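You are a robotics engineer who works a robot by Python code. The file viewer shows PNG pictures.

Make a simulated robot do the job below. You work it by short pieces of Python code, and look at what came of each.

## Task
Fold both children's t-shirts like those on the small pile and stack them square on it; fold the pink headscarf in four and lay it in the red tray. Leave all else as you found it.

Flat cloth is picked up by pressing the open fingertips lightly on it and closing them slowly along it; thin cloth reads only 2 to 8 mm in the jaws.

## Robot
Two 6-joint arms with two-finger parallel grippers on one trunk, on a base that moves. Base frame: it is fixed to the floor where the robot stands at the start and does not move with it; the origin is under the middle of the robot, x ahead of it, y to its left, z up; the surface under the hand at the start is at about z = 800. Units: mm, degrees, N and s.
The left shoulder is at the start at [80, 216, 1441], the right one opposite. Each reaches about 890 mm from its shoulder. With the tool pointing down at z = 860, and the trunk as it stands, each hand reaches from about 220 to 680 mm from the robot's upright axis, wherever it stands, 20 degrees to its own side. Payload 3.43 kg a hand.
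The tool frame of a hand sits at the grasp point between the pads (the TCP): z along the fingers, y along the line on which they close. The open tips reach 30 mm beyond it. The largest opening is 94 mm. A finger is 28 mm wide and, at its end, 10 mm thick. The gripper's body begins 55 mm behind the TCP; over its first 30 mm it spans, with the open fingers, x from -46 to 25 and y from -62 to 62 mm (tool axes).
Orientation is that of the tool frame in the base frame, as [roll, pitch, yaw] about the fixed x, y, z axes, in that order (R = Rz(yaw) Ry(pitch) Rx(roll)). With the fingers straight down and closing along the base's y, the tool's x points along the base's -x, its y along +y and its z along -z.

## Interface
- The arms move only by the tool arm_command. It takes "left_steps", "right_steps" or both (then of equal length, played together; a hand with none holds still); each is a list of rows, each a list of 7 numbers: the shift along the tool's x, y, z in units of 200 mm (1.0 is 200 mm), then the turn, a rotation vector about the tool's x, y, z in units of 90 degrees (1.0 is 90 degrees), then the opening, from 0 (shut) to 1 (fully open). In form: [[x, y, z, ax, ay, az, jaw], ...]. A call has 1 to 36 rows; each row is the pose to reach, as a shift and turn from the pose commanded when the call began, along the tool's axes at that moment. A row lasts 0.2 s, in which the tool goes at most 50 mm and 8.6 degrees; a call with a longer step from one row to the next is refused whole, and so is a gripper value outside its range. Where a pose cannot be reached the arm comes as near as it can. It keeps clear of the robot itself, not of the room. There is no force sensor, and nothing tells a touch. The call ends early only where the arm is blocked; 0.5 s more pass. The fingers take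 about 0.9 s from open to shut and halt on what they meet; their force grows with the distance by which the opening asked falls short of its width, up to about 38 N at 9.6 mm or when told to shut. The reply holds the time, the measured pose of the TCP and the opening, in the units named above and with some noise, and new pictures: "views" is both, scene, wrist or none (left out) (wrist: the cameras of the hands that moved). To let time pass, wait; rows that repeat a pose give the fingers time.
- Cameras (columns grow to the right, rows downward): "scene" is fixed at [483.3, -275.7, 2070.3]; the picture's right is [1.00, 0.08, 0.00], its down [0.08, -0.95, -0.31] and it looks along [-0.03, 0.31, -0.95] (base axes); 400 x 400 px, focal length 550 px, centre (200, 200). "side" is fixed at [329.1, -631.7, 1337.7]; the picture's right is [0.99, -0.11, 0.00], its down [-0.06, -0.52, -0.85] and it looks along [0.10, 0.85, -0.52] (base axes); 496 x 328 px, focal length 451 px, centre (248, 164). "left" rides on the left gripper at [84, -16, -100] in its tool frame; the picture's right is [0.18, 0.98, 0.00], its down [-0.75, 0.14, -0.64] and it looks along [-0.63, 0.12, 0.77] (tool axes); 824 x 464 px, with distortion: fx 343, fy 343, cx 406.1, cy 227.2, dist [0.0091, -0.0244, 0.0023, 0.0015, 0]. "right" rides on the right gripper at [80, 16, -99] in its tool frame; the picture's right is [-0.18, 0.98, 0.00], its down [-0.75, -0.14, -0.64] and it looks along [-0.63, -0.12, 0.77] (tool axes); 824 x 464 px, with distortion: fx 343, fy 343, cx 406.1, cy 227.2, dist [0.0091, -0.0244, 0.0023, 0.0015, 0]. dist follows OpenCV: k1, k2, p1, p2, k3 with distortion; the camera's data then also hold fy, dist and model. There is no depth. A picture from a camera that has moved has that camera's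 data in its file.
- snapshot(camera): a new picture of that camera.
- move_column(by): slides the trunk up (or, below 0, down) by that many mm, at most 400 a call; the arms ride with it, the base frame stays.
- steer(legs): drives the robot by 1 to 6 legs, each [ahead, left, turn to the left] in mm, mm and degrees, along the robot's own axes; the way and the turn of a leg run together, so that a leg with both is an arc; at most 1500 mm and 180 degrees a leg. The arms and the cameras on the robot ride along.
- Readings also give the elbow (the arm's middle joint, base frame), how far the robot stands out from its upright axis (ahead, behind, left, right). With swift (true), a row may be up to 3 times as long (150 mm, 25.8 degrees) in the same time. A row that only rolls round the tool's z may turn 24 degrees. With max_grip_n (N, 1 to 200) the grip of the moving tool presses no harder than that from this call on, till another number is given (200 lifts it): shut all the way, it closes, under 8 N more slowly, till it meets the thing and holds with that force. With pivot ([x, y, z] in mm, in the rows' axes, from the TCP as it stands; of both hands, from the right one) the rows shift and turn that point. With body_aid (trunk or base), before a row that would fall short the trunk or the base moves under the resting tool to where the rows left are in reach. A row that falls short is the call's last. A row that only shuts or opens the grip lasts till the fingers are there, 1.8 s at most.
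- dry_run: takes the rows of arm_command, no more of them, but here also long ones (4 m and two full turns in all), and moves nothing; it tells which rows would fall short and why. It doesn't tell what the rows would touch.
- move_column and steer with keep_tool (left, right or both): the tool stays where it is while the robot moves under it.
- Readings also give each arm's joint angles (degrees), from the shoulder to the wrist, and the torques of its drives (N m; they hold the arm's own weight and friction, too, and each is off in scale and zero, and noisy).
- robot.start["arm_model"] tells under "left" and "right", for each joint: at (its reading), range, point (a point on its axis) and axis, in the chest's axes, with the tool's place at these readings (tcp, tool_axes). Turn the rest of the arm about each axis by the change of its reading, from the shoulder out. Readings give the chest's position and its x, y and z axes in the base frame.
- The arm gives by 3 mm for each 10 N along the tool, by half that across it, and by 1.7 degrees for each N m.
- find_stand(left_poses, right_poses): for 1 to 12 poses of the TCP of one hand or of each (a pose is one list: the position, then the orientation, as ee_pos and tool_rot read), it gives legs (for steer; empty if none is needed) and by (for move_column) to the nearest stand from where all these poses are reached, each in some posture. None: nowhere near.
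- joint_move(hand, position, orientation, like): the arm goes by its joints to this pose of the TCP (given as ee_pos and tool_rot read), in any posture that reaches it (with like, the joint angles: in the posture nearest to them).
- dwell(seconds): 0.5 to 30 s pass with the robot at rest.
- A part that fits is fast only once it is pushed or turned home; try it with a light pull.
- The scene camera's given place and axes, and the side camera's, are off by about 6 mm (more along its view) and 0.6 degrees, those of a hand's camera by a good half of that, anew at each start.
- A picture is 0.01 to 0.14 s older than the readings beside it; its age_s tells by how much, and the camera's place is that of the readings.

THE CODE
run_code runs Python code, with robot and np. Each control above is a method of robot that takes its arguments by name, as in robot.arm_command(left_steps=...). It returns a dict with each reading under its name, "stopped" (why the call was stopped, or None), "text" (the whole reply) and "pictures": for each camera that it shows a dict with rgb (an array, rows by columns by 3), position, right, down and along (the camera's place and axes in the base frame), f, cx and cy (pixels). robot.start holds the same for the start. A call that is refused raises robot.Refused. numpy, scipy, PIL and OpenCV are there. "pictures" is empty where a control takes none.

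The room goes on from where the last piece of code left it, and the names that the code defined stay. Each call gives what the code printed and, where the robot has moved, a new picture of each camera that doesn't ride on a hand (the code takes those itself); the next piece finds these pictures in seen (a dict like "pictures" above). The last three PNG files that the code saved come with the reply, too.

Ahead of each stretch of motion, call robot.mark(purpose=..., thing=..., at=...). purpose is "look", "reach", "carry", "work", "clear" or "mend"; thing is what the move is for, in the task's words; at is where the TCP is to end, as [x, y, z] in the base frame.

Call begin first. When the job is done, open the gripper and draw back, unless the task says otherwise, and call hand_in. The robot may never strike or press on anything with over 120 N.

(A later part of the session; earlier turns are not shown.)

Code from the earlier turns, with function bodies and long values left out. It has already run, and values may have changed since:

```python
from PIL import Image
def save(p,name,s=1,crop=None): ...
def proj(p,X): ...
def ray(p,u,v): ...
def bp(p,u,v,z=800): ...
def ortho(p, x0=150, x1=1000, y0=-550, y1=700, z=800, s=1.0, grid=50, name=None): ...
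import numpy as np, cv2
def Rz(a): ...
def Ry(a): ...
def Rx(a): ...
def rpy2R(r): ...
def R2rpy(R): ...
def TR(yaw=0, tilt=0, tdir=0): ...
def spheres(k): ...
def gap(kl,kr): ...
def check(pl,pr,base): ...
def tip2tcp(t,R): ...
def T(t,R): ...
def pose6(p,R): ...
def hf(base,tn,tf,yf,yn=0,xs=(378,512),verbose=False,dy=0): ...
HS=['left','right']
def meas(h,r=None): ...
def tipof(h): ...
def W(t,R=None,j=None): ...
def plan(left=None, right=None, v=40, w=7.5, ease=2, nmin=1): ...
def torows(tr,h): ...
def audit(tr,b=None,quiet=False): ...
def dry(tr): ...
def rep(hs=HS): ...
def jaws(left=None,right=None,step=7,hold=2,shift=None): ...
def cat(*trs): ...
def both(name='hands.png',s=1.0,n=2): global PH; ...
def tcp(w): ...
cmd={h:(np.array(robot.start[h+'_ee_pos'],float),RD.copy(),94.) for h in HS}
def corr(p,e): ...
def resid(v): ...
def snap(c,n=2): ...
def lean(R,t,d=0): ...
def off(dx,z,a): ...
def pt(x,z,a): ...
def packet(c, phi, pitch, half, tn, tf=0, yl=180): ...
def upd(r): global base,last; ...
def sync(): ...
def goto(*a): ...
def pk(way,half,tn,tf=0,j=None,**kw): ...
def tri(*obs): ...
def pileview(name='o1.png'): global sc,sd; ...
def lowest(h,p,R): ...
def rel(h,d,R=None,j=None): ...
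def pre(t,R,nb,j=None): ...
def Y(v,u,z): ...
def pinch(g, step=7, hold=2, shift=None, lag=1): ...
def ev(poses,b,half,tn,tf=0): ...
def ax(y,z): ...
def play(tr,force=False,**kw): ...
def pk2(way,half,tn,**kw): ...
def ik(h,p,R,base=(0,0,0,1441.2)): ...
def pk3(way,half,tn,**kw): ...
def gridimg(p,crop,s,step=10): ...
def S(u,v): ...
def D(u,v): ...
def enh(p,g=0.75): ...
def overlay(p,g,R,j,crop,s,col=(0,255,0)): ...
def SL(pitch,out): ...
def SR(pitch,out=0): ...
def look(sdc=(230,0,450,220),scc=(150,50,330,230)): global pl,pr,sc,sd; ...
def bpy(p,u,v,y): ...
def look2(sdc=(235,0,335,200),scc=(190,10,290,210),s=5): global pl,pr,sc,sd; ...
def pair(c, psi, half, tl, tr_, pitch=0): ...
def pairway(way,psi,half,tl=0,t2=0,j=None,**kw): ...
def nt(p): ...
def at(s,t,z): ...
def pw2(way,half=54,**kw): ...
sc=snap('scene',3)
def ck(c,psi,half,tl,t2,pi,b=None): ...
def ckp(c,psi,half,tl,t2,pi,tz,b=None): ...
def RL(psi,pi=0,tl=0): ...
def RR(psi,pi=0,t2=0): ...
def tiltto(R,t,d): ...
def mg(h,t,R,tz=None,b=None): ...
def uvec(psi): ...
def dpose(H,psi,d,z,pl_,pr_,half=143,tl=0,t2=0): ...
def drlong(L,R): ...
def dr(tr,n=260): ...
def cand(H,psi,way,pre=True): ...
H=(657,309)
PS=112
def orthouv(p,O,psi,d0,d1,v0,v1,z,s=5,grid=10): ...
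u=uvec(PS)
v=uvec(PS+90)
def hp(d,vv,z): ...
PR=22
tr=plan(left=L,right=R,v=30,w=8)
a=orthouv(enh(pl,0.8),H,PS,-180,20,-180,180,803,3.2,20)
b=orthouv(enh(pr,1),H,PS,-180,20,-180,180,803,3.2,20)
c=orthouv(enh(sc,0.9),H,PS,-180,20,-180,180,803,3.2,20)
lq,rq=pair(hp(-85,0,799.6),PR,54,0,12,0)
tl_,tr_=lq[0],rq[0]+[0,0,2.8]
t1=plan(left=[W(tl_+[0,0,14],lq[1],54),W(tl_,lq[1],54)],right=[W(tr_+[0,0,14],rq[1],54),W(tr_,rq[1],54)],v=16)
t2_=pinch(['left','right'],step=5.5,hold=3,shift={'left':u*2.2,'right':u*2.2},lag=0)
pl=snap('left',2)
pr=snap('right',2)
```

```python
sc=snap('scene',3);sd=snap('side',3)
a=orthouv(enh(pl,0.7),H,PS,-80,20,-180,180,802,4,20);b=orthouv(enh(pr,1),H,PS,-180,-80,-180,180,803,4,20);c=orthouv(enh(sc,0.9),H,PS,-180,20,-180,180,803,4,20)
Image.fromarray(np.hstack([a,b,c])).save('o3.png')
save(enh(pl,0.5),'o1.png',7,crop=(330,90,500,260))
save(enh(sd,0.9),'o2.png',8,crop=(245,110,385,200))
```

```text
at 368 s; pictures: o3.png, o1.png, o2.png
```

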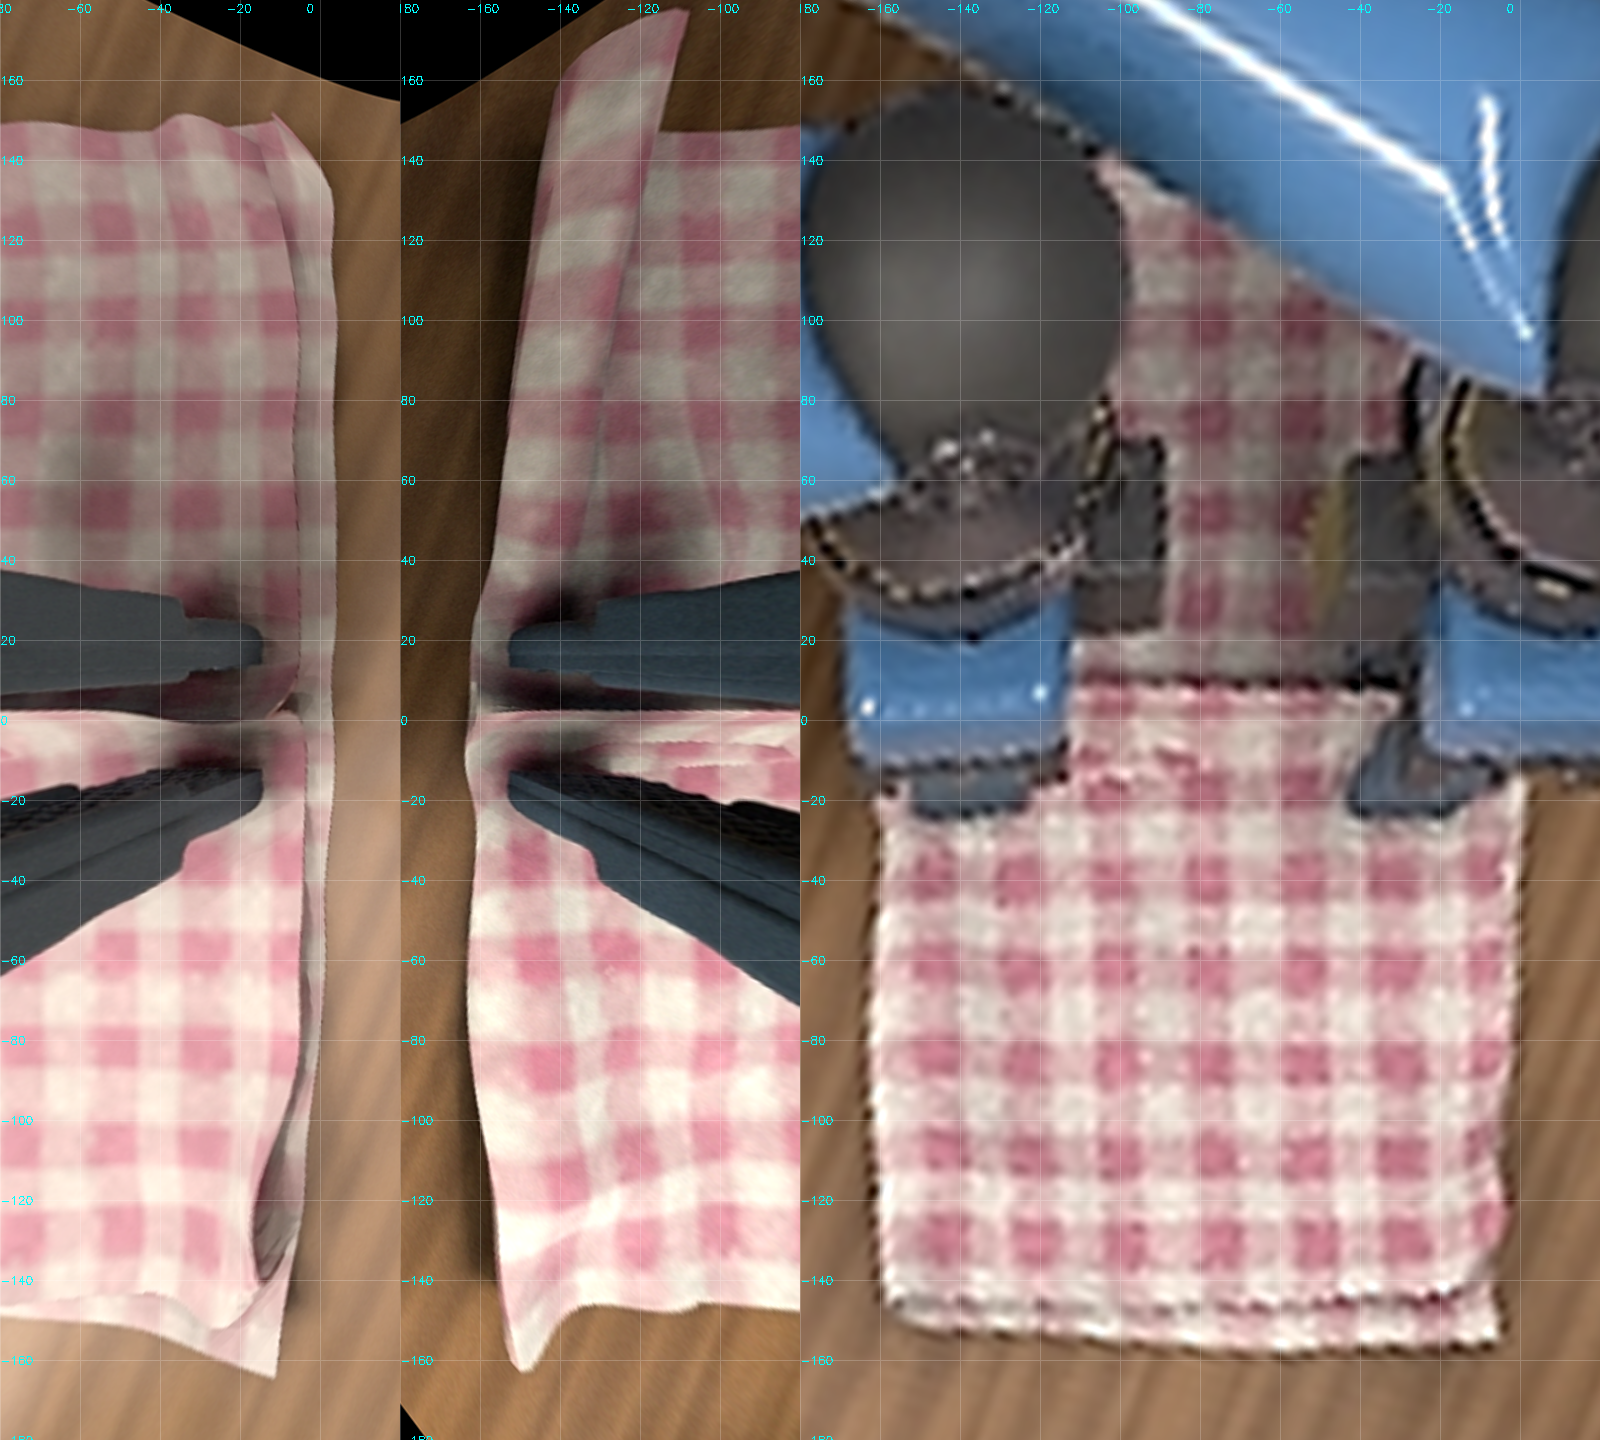

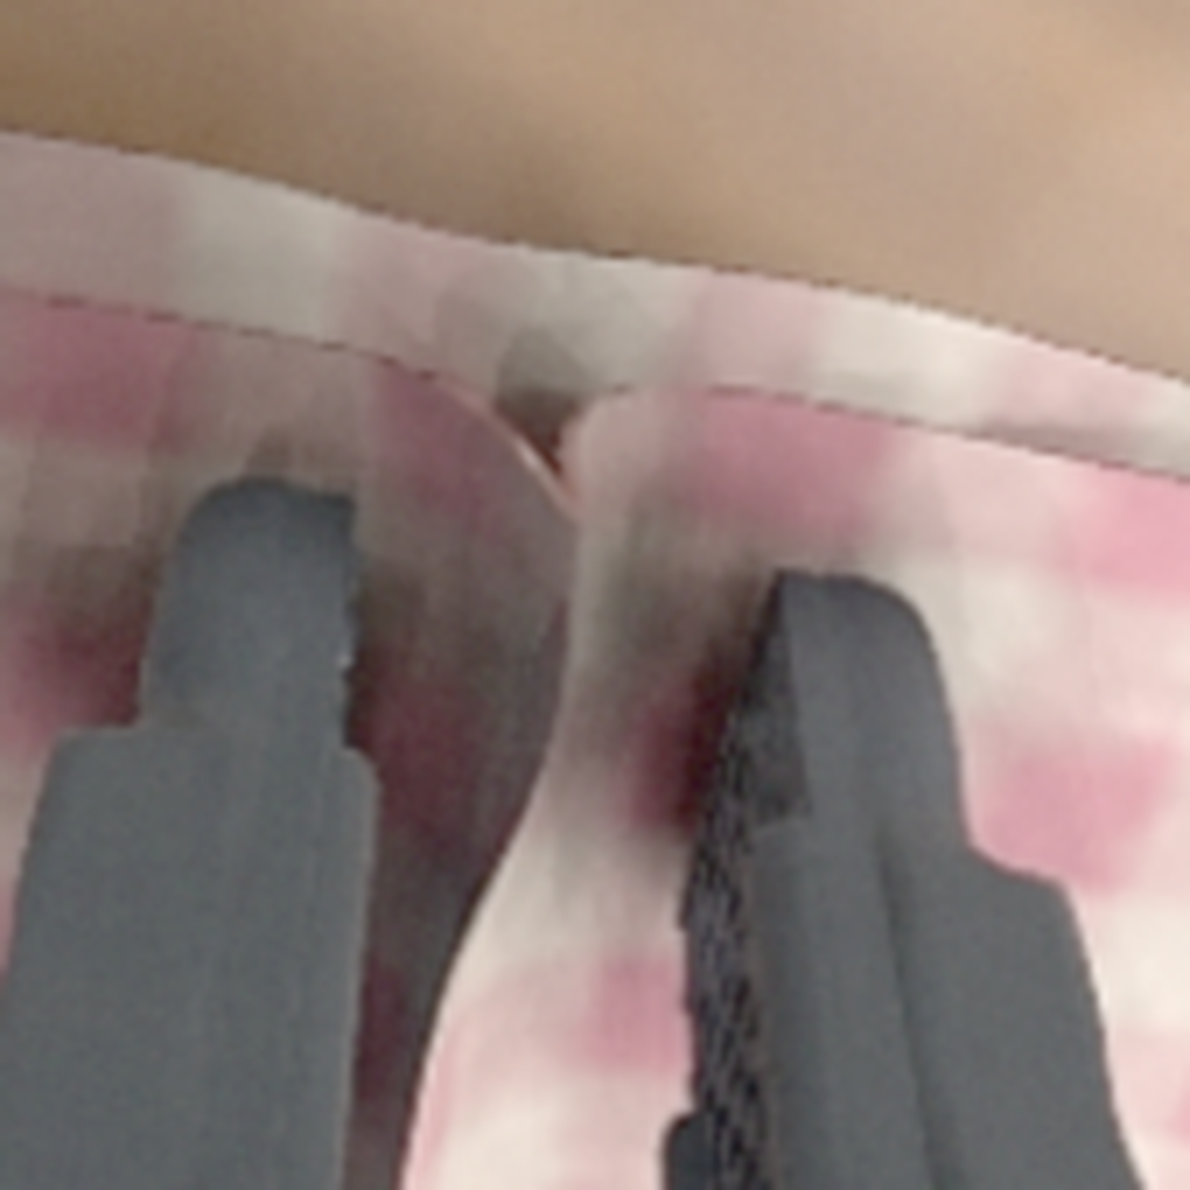

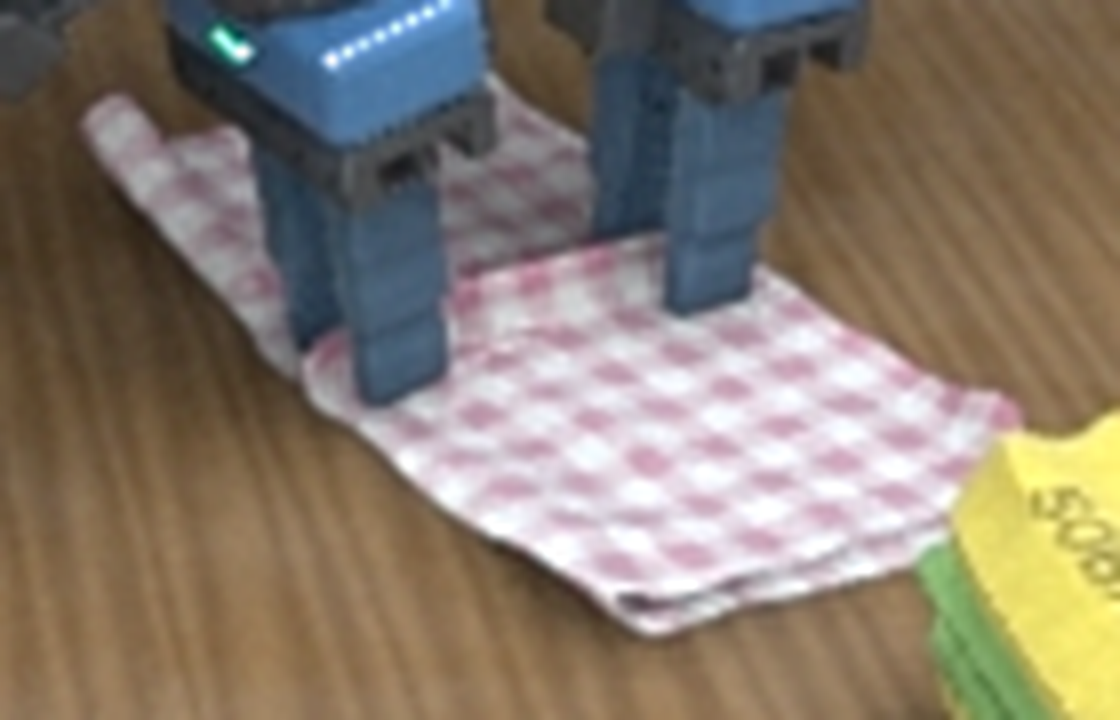

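```python
RLn=RL(PR,0,10)
tn=hp(-8.5,0,801.3)
print(lowest('left',*T(tn,RLn)))
robot.mark(purpose='mend',thing='pink headscarf',at=T(tn,RLn)[0].round().tolist())
t1=plan(left=[rel('left',[0,0,11],None,26),W(hp(-14,0,816),RL(PR,0,7),44),W(hp(-8.5,0,809),RLn,44),W(tn,RLn,44)],v=8);audit(t1);play(t1)
pl=snap('left',3)
save(enh(pl,0.55),'o1.png',5,crop=(290,90,550,280))
Image.fromarray(orthouv(enh(pl,0.6),H,PS,-50,25,-70,70,801.5,8,10)).save('o3.png')
```

```text
(array([653., 333., 799.]), array([662., 378., 881.]), array([753., 389., 894.]))
rows 9 margins L,R,gap [12. 10. 11.] at [5 0 1]
left tip [648.4 306.1 803.3] err [-0.6  0.2  2. ] rot 0.3 open 43.8 tq [-0.7, 13.49, -0.54, 5.75, 0.05, 0.11, -0.04]
t 370.5 base (58.5, 223.8, -18.2, 1378.3)
at 371 s; pictures: scene, side, o1.png, o3.png
```

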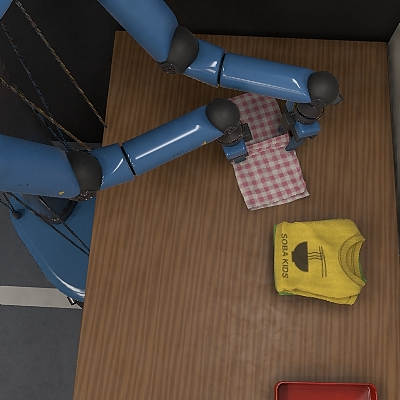

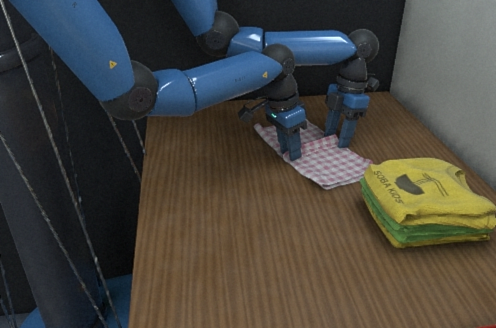

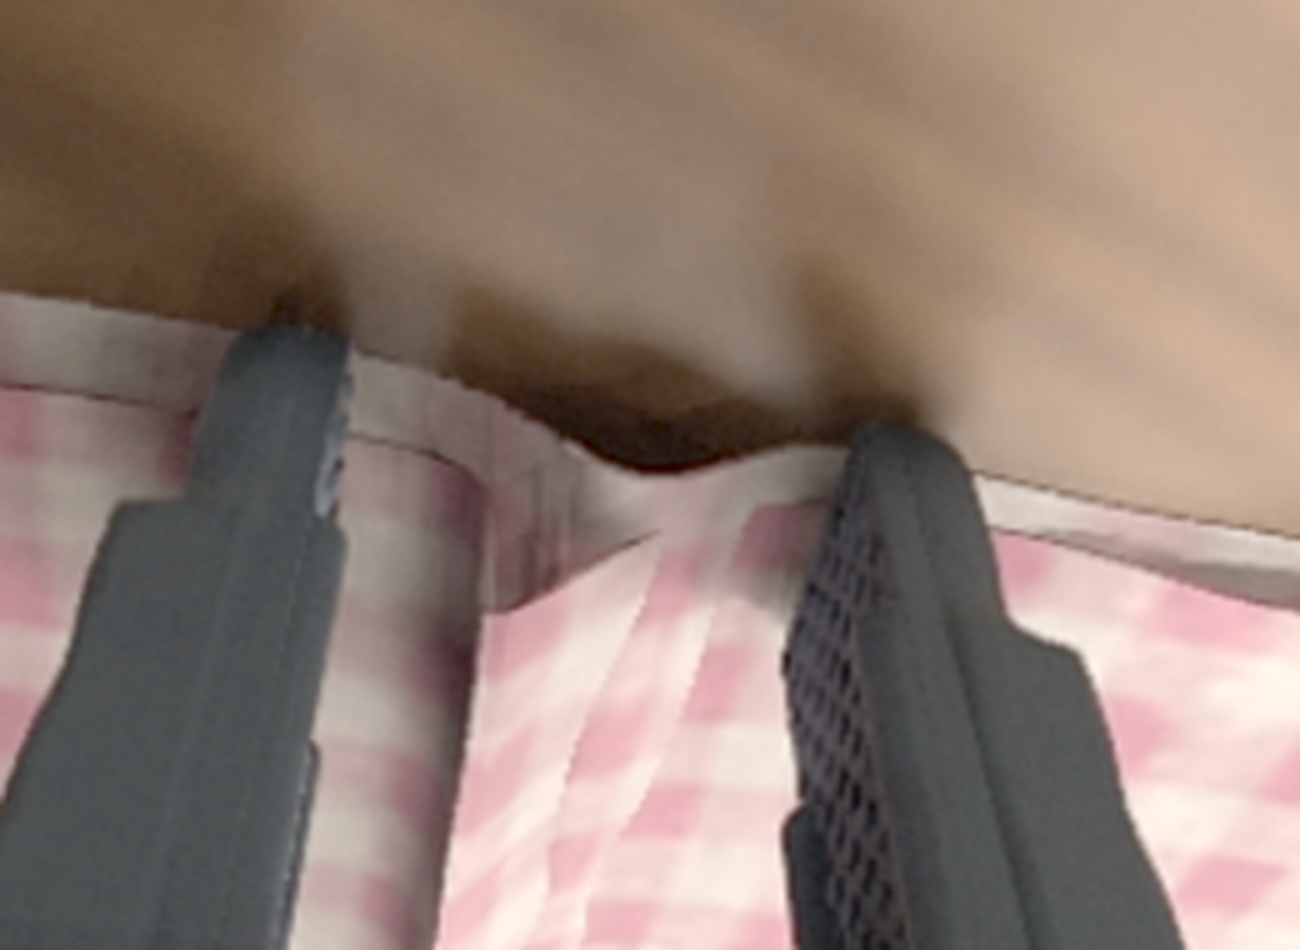

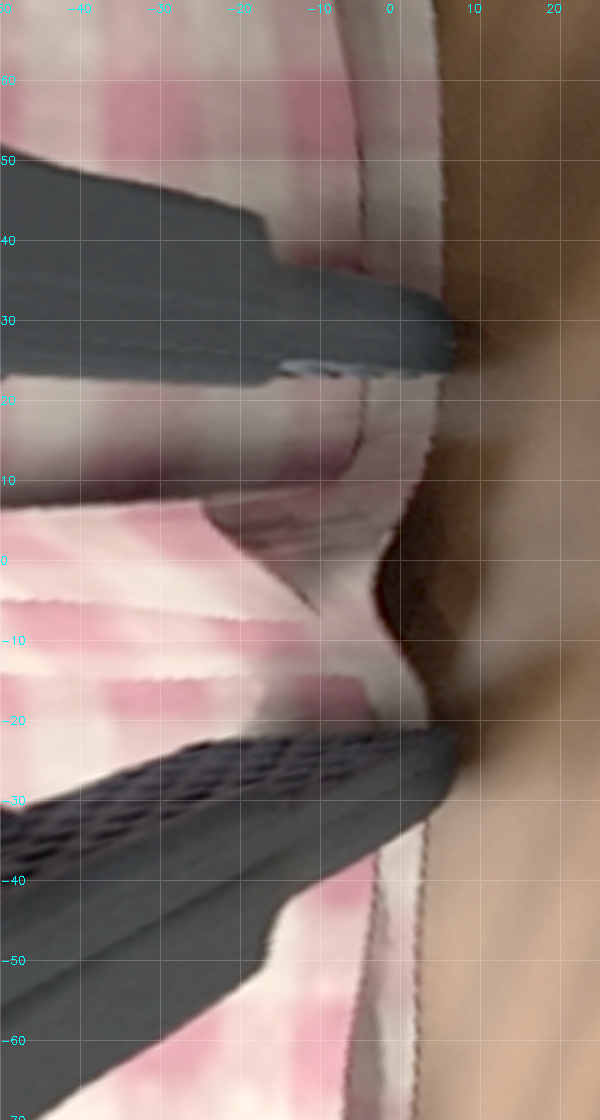

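```python
p0,R0,j0=cmd['left']
rows=[(p0-u*2.6*(i+1)/4,R0,44-(i+1)*5.5) for i in range(4)]
play({'left':rows})
pl=snap('left',3)
save(enh(pl,0.55),'o1.png',5,crop=(290,90,550,280))
```

```text
left tip [647.3 305.8 803.4] err [0.6 0.9 2.1] rot 0.1 open 21.9 tq [-0.36, 12.99, -0.57, 5.39, 0.23, -0.05, -0.07]
t 381.9 base (58.7, 223.9, -18.2, 1378.2)
at 382 s; pictures: scene, side, o1.png
```

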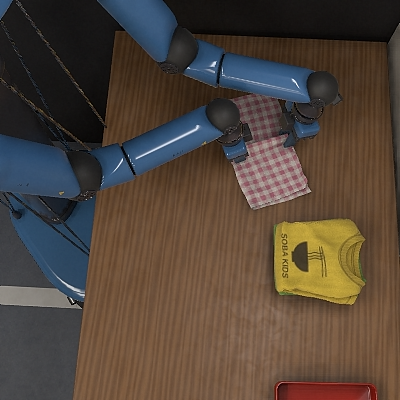

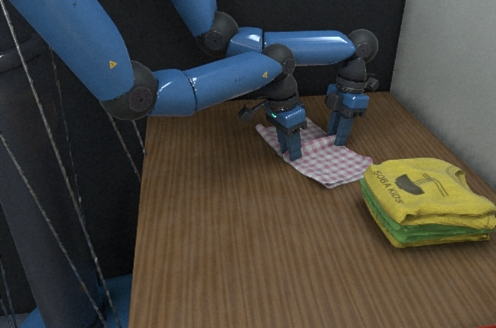

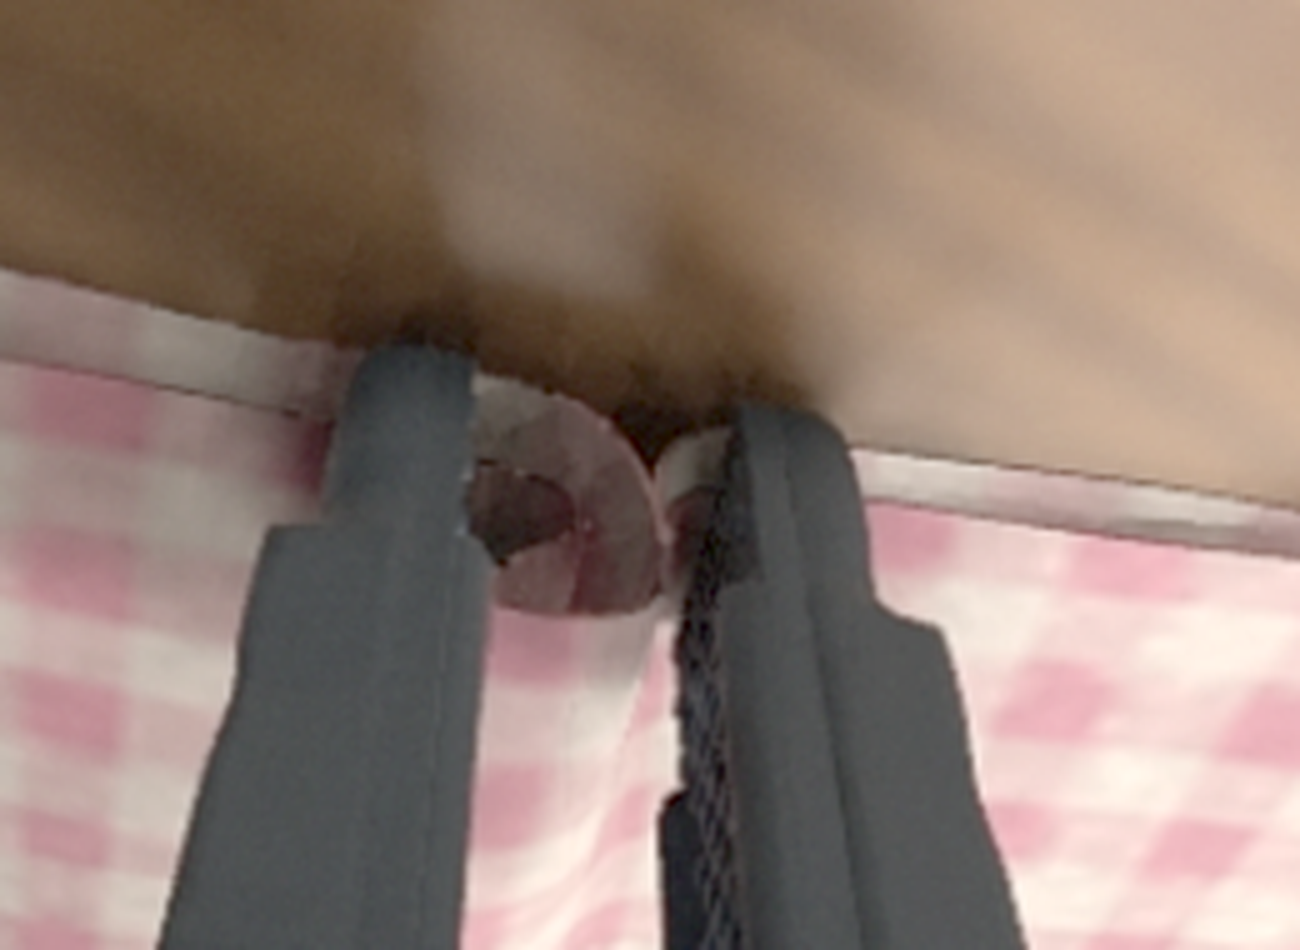

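```python
rows={}
for h in HS:
    p0,R0,j0=cmd[h]
    rows[h]=[(p0+[0,0,0.3],R0,j0*0.5),(p0+[0,0,0.6],R0,0)]
play(rows)
pl=snap('left',3);pr=snap('right',3)
save(np.vstack([enh(pl,0.6)['rgb'][90:280,290:550],enh(pr)['rgb'][90:280,270:530]]),'o2.png',3.5)
```

```text
left tip [646.6 305.9 803.3] err [-0.1  1.   1.5] rot 0.1 open 10.5 tq [0.26, 14.11, -0.59, 5.19, 0.18, 0.19, -0.13]
right tip [528.9 257.7 804.4] err [-0.3  0.4  1.4] rot 0.1 open 1.8 tq [0.57, 9.65, 0.19, 4.57, -0.26, 0.19, -0.08]
t 383.7 base (58.5, 224.2, -18.2, 1378.2)
at 384 s; pictures: scene, side, o2.png
```

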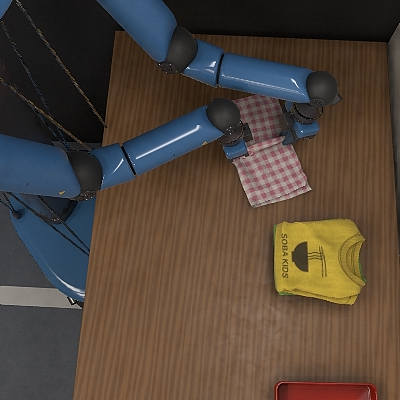

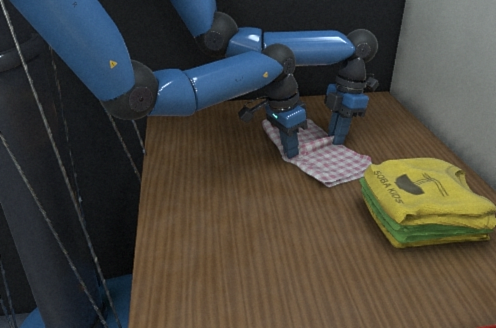

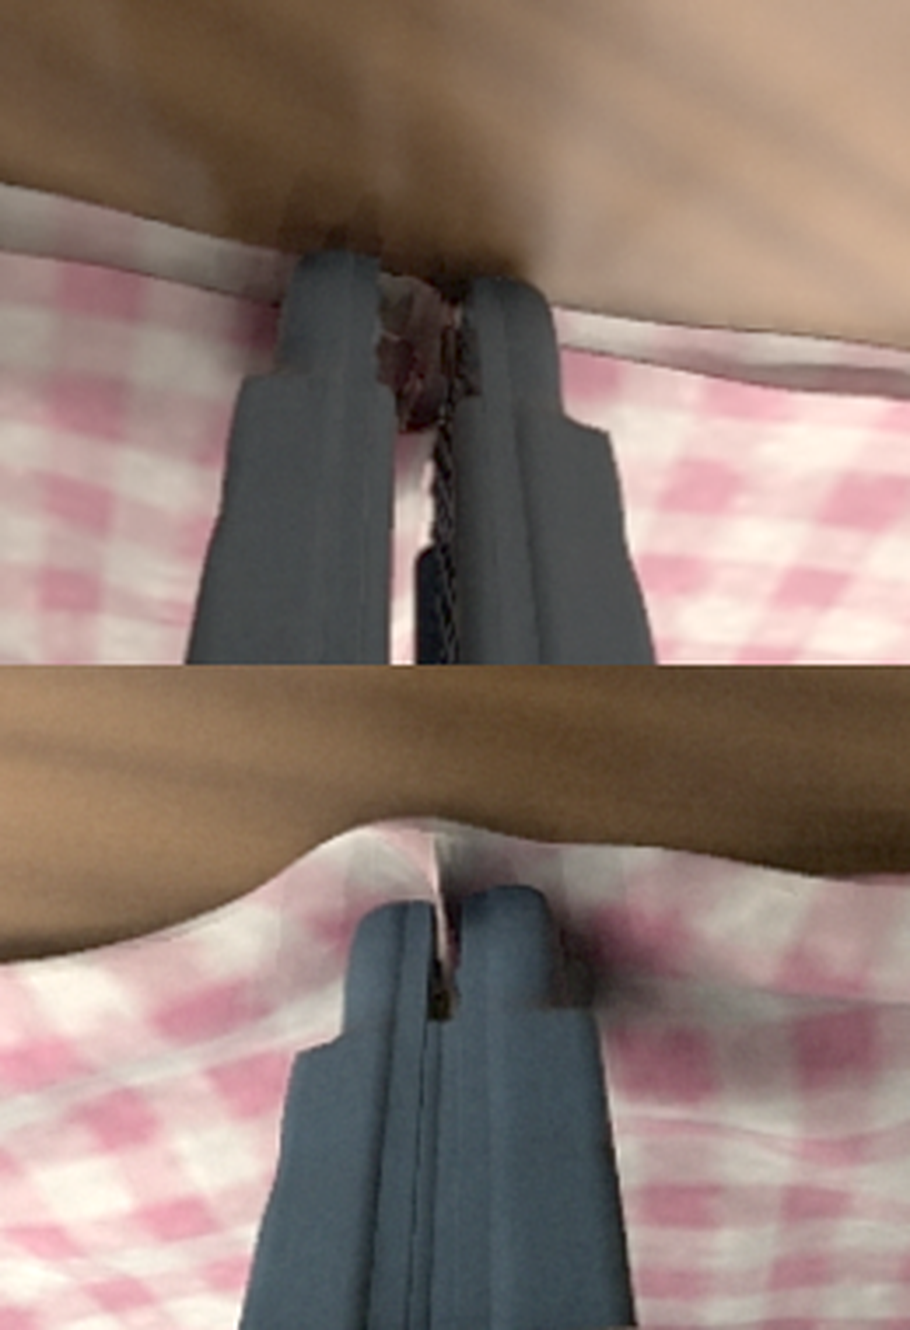

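```python
sc=snap('scene',3);sd=snap('side',3);pl=snap('left',5)
a=orthouv(enh(pl,0.7),H,PS,-80,30,-160,160,802,4,20);c=orthouv(enh(sc,0.9),H,PS,-180,30,-160,160,803,4,20)
Image.fromarray(np.hstack([a,c])).save('o3.png')
save(enh(pl,0.4),'o1.png',12,crop=(365,145,460,235))
save(enh(sd,0.9),'o2.png',8,crop=(245,110,385,200))
```

```text
at 384 s; pictures: o3.png, o1.png, o2.png
```

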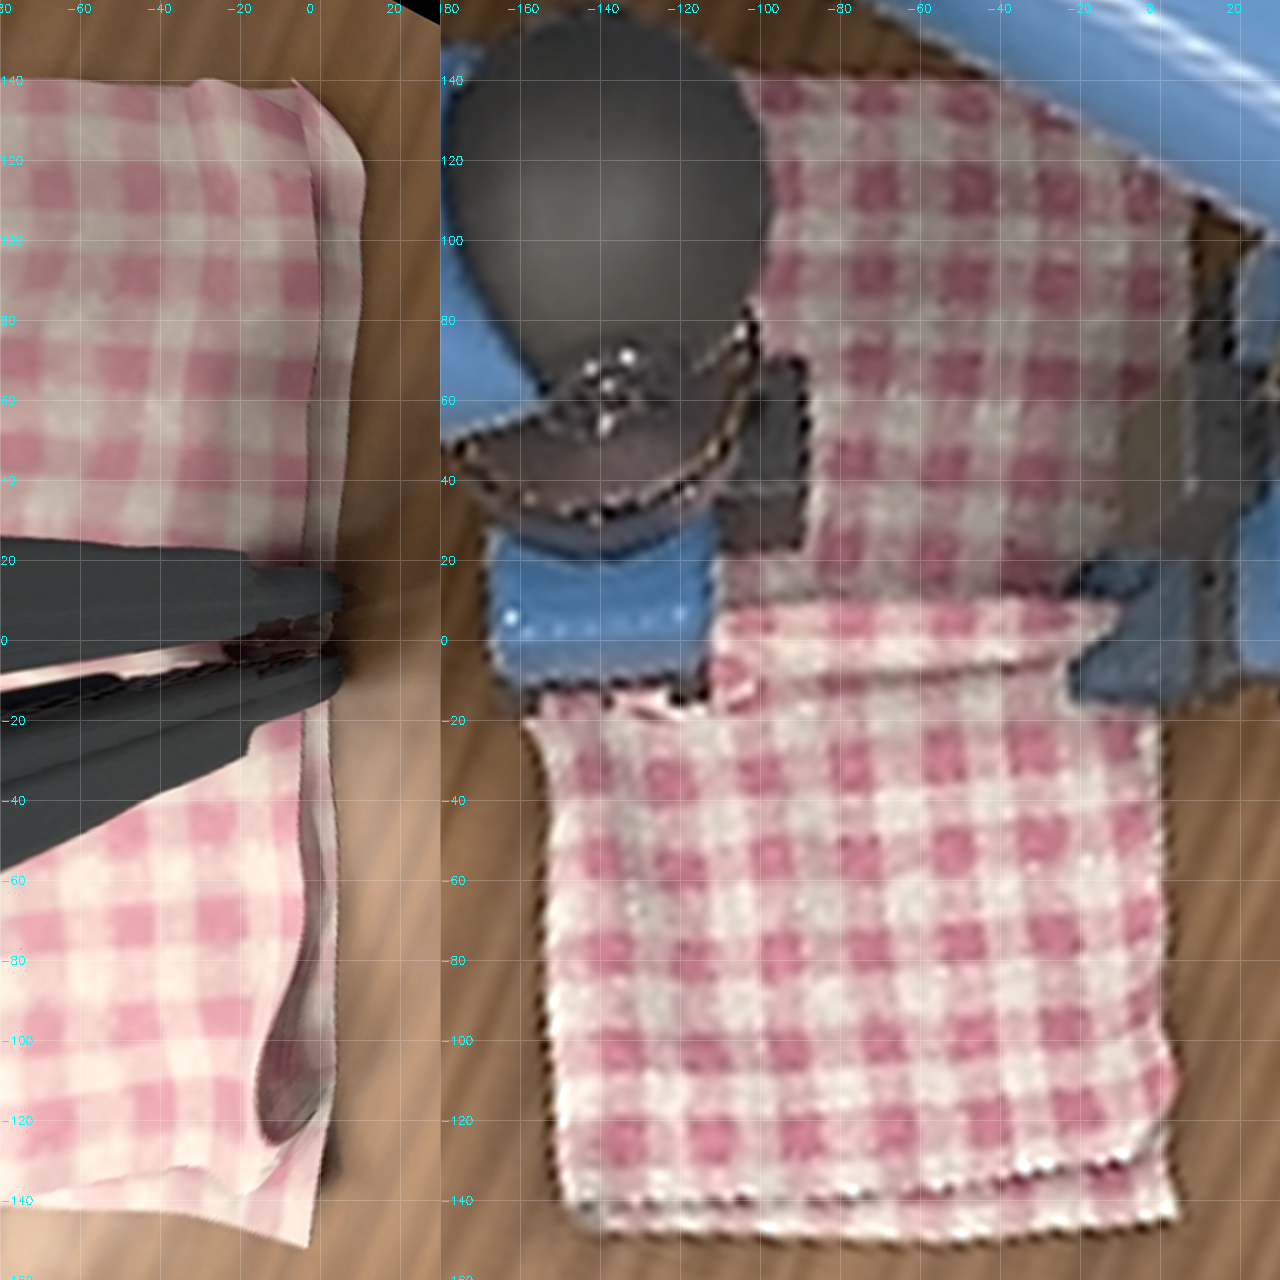

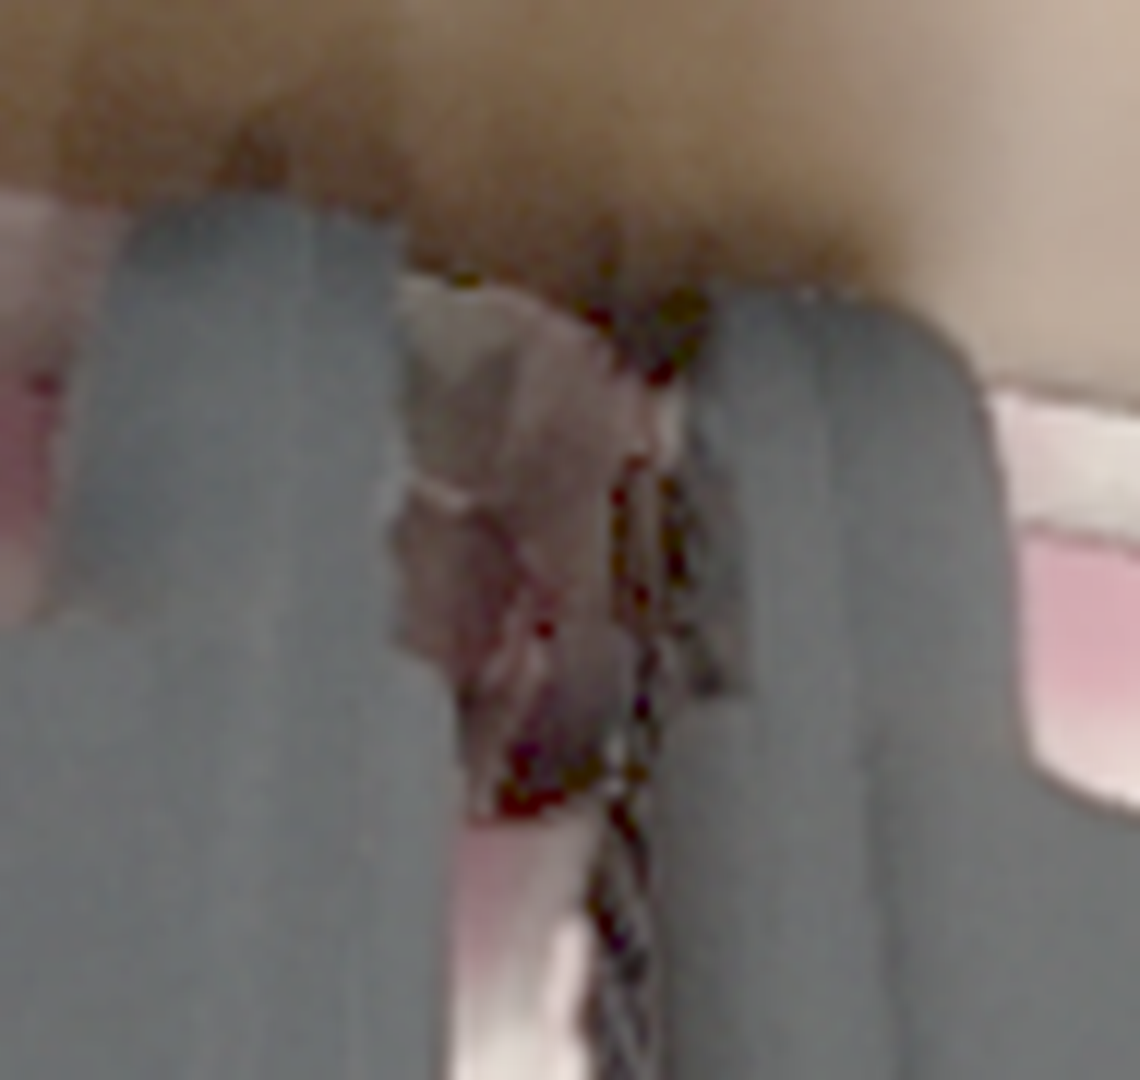

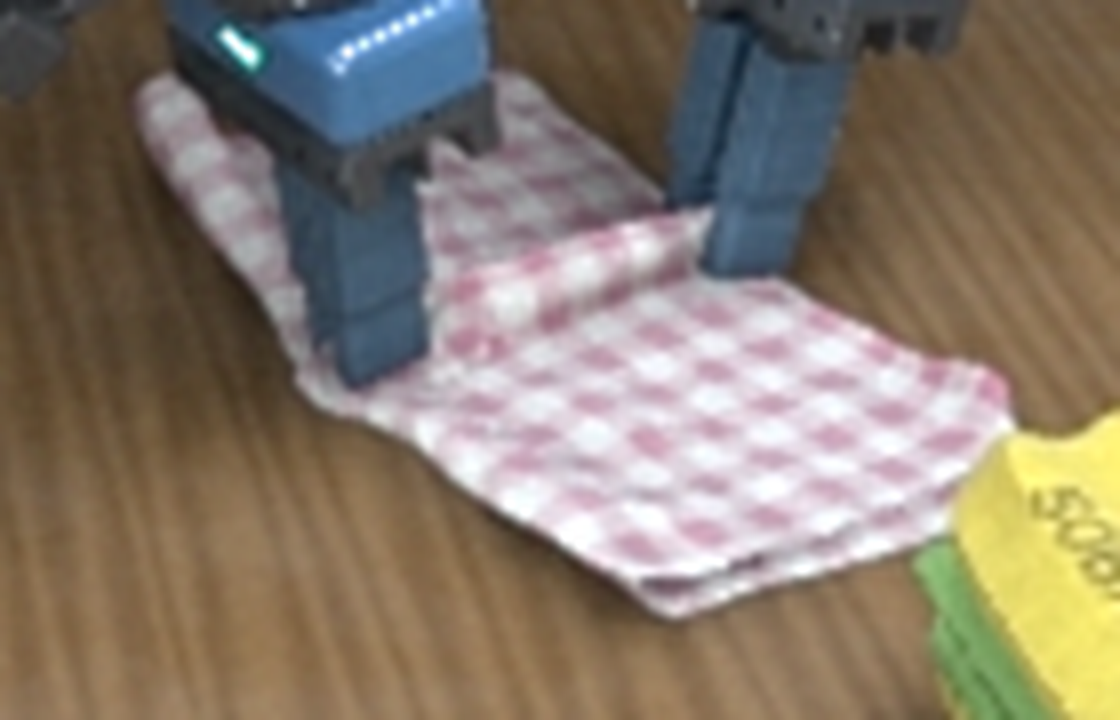

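```python
p0,R0,j0=cmd['left'];p0=p0.copy();p0[2]-=0.6
z=np.array([0,0,1.])
rows=[(p0+z*3,R0,14),(p0+z*5.5+v*2,R0,15),(p0+z*6+v*4.5,R0,20),(p0+z*6+v*6.5,R0,24),(p0+z*3.5+v*6.5,R0,24),(p0+v*6.5,R0,24),(p0+v*6.5,R0,24)]
play({'left':rows})
pl=snap('left',3);a=enh(pl,0.45)['rgb'][125:255,340:490]
rows=[(p0+v*4,R0,19),(p0+v*1.5,R0,14)]
play({'left':rows})
pl=snap('left',3);b=enh(pl,0.45)['rgb'][125:255,340:490]
save(np.hstack([a,b]),'o1.png',6)
```

```text
left tip [644.  311.7 803.6] err [-0.4  0.8  2.4] rot 0.2 open 23.4 tq [0.19, 14.0, -0.57, 5.07, -0.1, 0.3, -0.07]
t 385.2 base (58.0, 223.9, -18.2, 1378.3)
left tip [645.8 307.4 803.6] err [-0.5  1.1  2.4] rot 0.3 open 13.8 tq [-0.59, 13.35, -0.51, 5.73, 0.26, 0.14, -0.08]
t 386.1 base (58.5, 224.2, -18.2, 1378.2)
at 386 s; pictures: scene, side, o1.png
```

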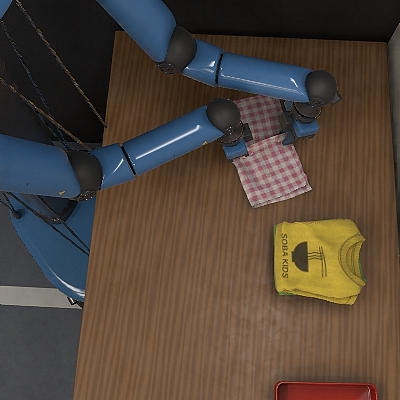

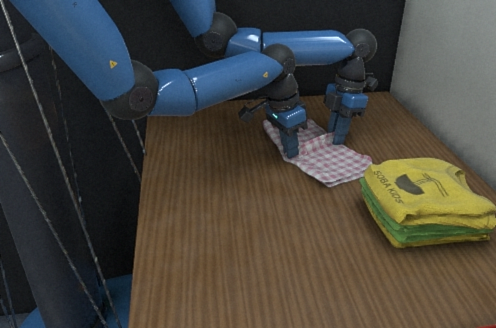

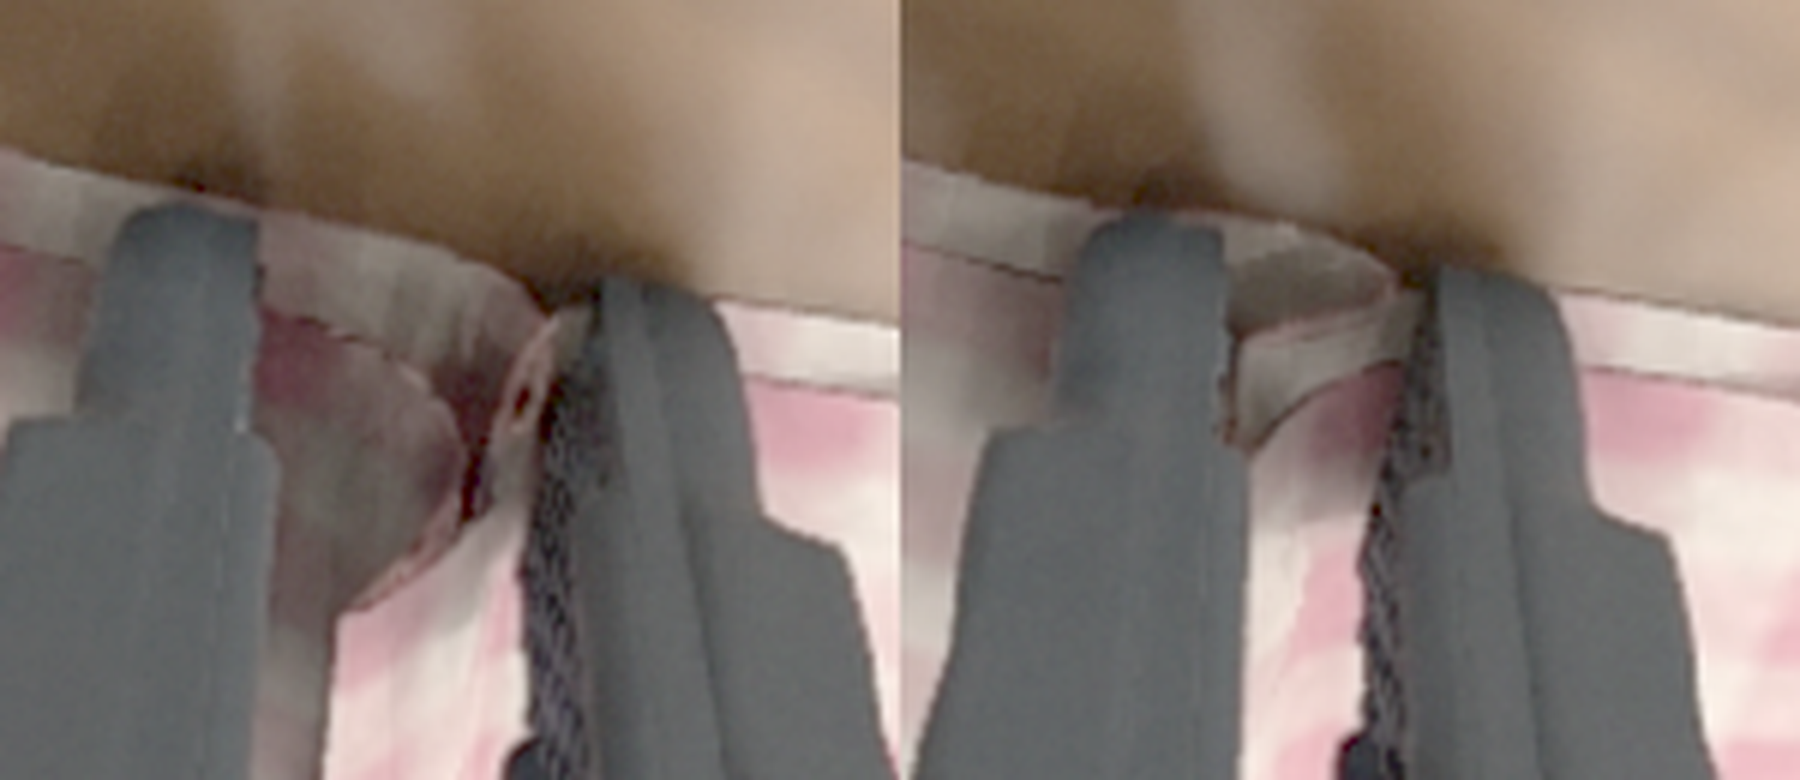

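```python
play({'left':[(p0+v*0.5+z*0.5,R0,0)]})
pl=snap('left',4);sc=snap('scene',3)
save(enh(pl,0.45)['rgb'][125:255,340:490],'o1.png',8)
a=orthouv(enh(pl,0.7),H,PS,-80,30,-160,160,802,4,20);c=orthouv(enh(sc,0.9),H,PS,-180,30,-160,160,803,4,20)
Image.fromarray(np.hstack([a,c])).save('o3.png')
```

```text
left tip [646.5 305.7 803.6] err [-0.2  0.4  1.9] rot 0.3 open 2.7 tq [0.07, 13.91, -0.54, 5.32, -0.07, 0.1, -0.1]
t 387.2 base (58.5, 223.8, -18.2, 1378.2)
at 387 s; pictures: scene, side, o1.png, o3.png
```

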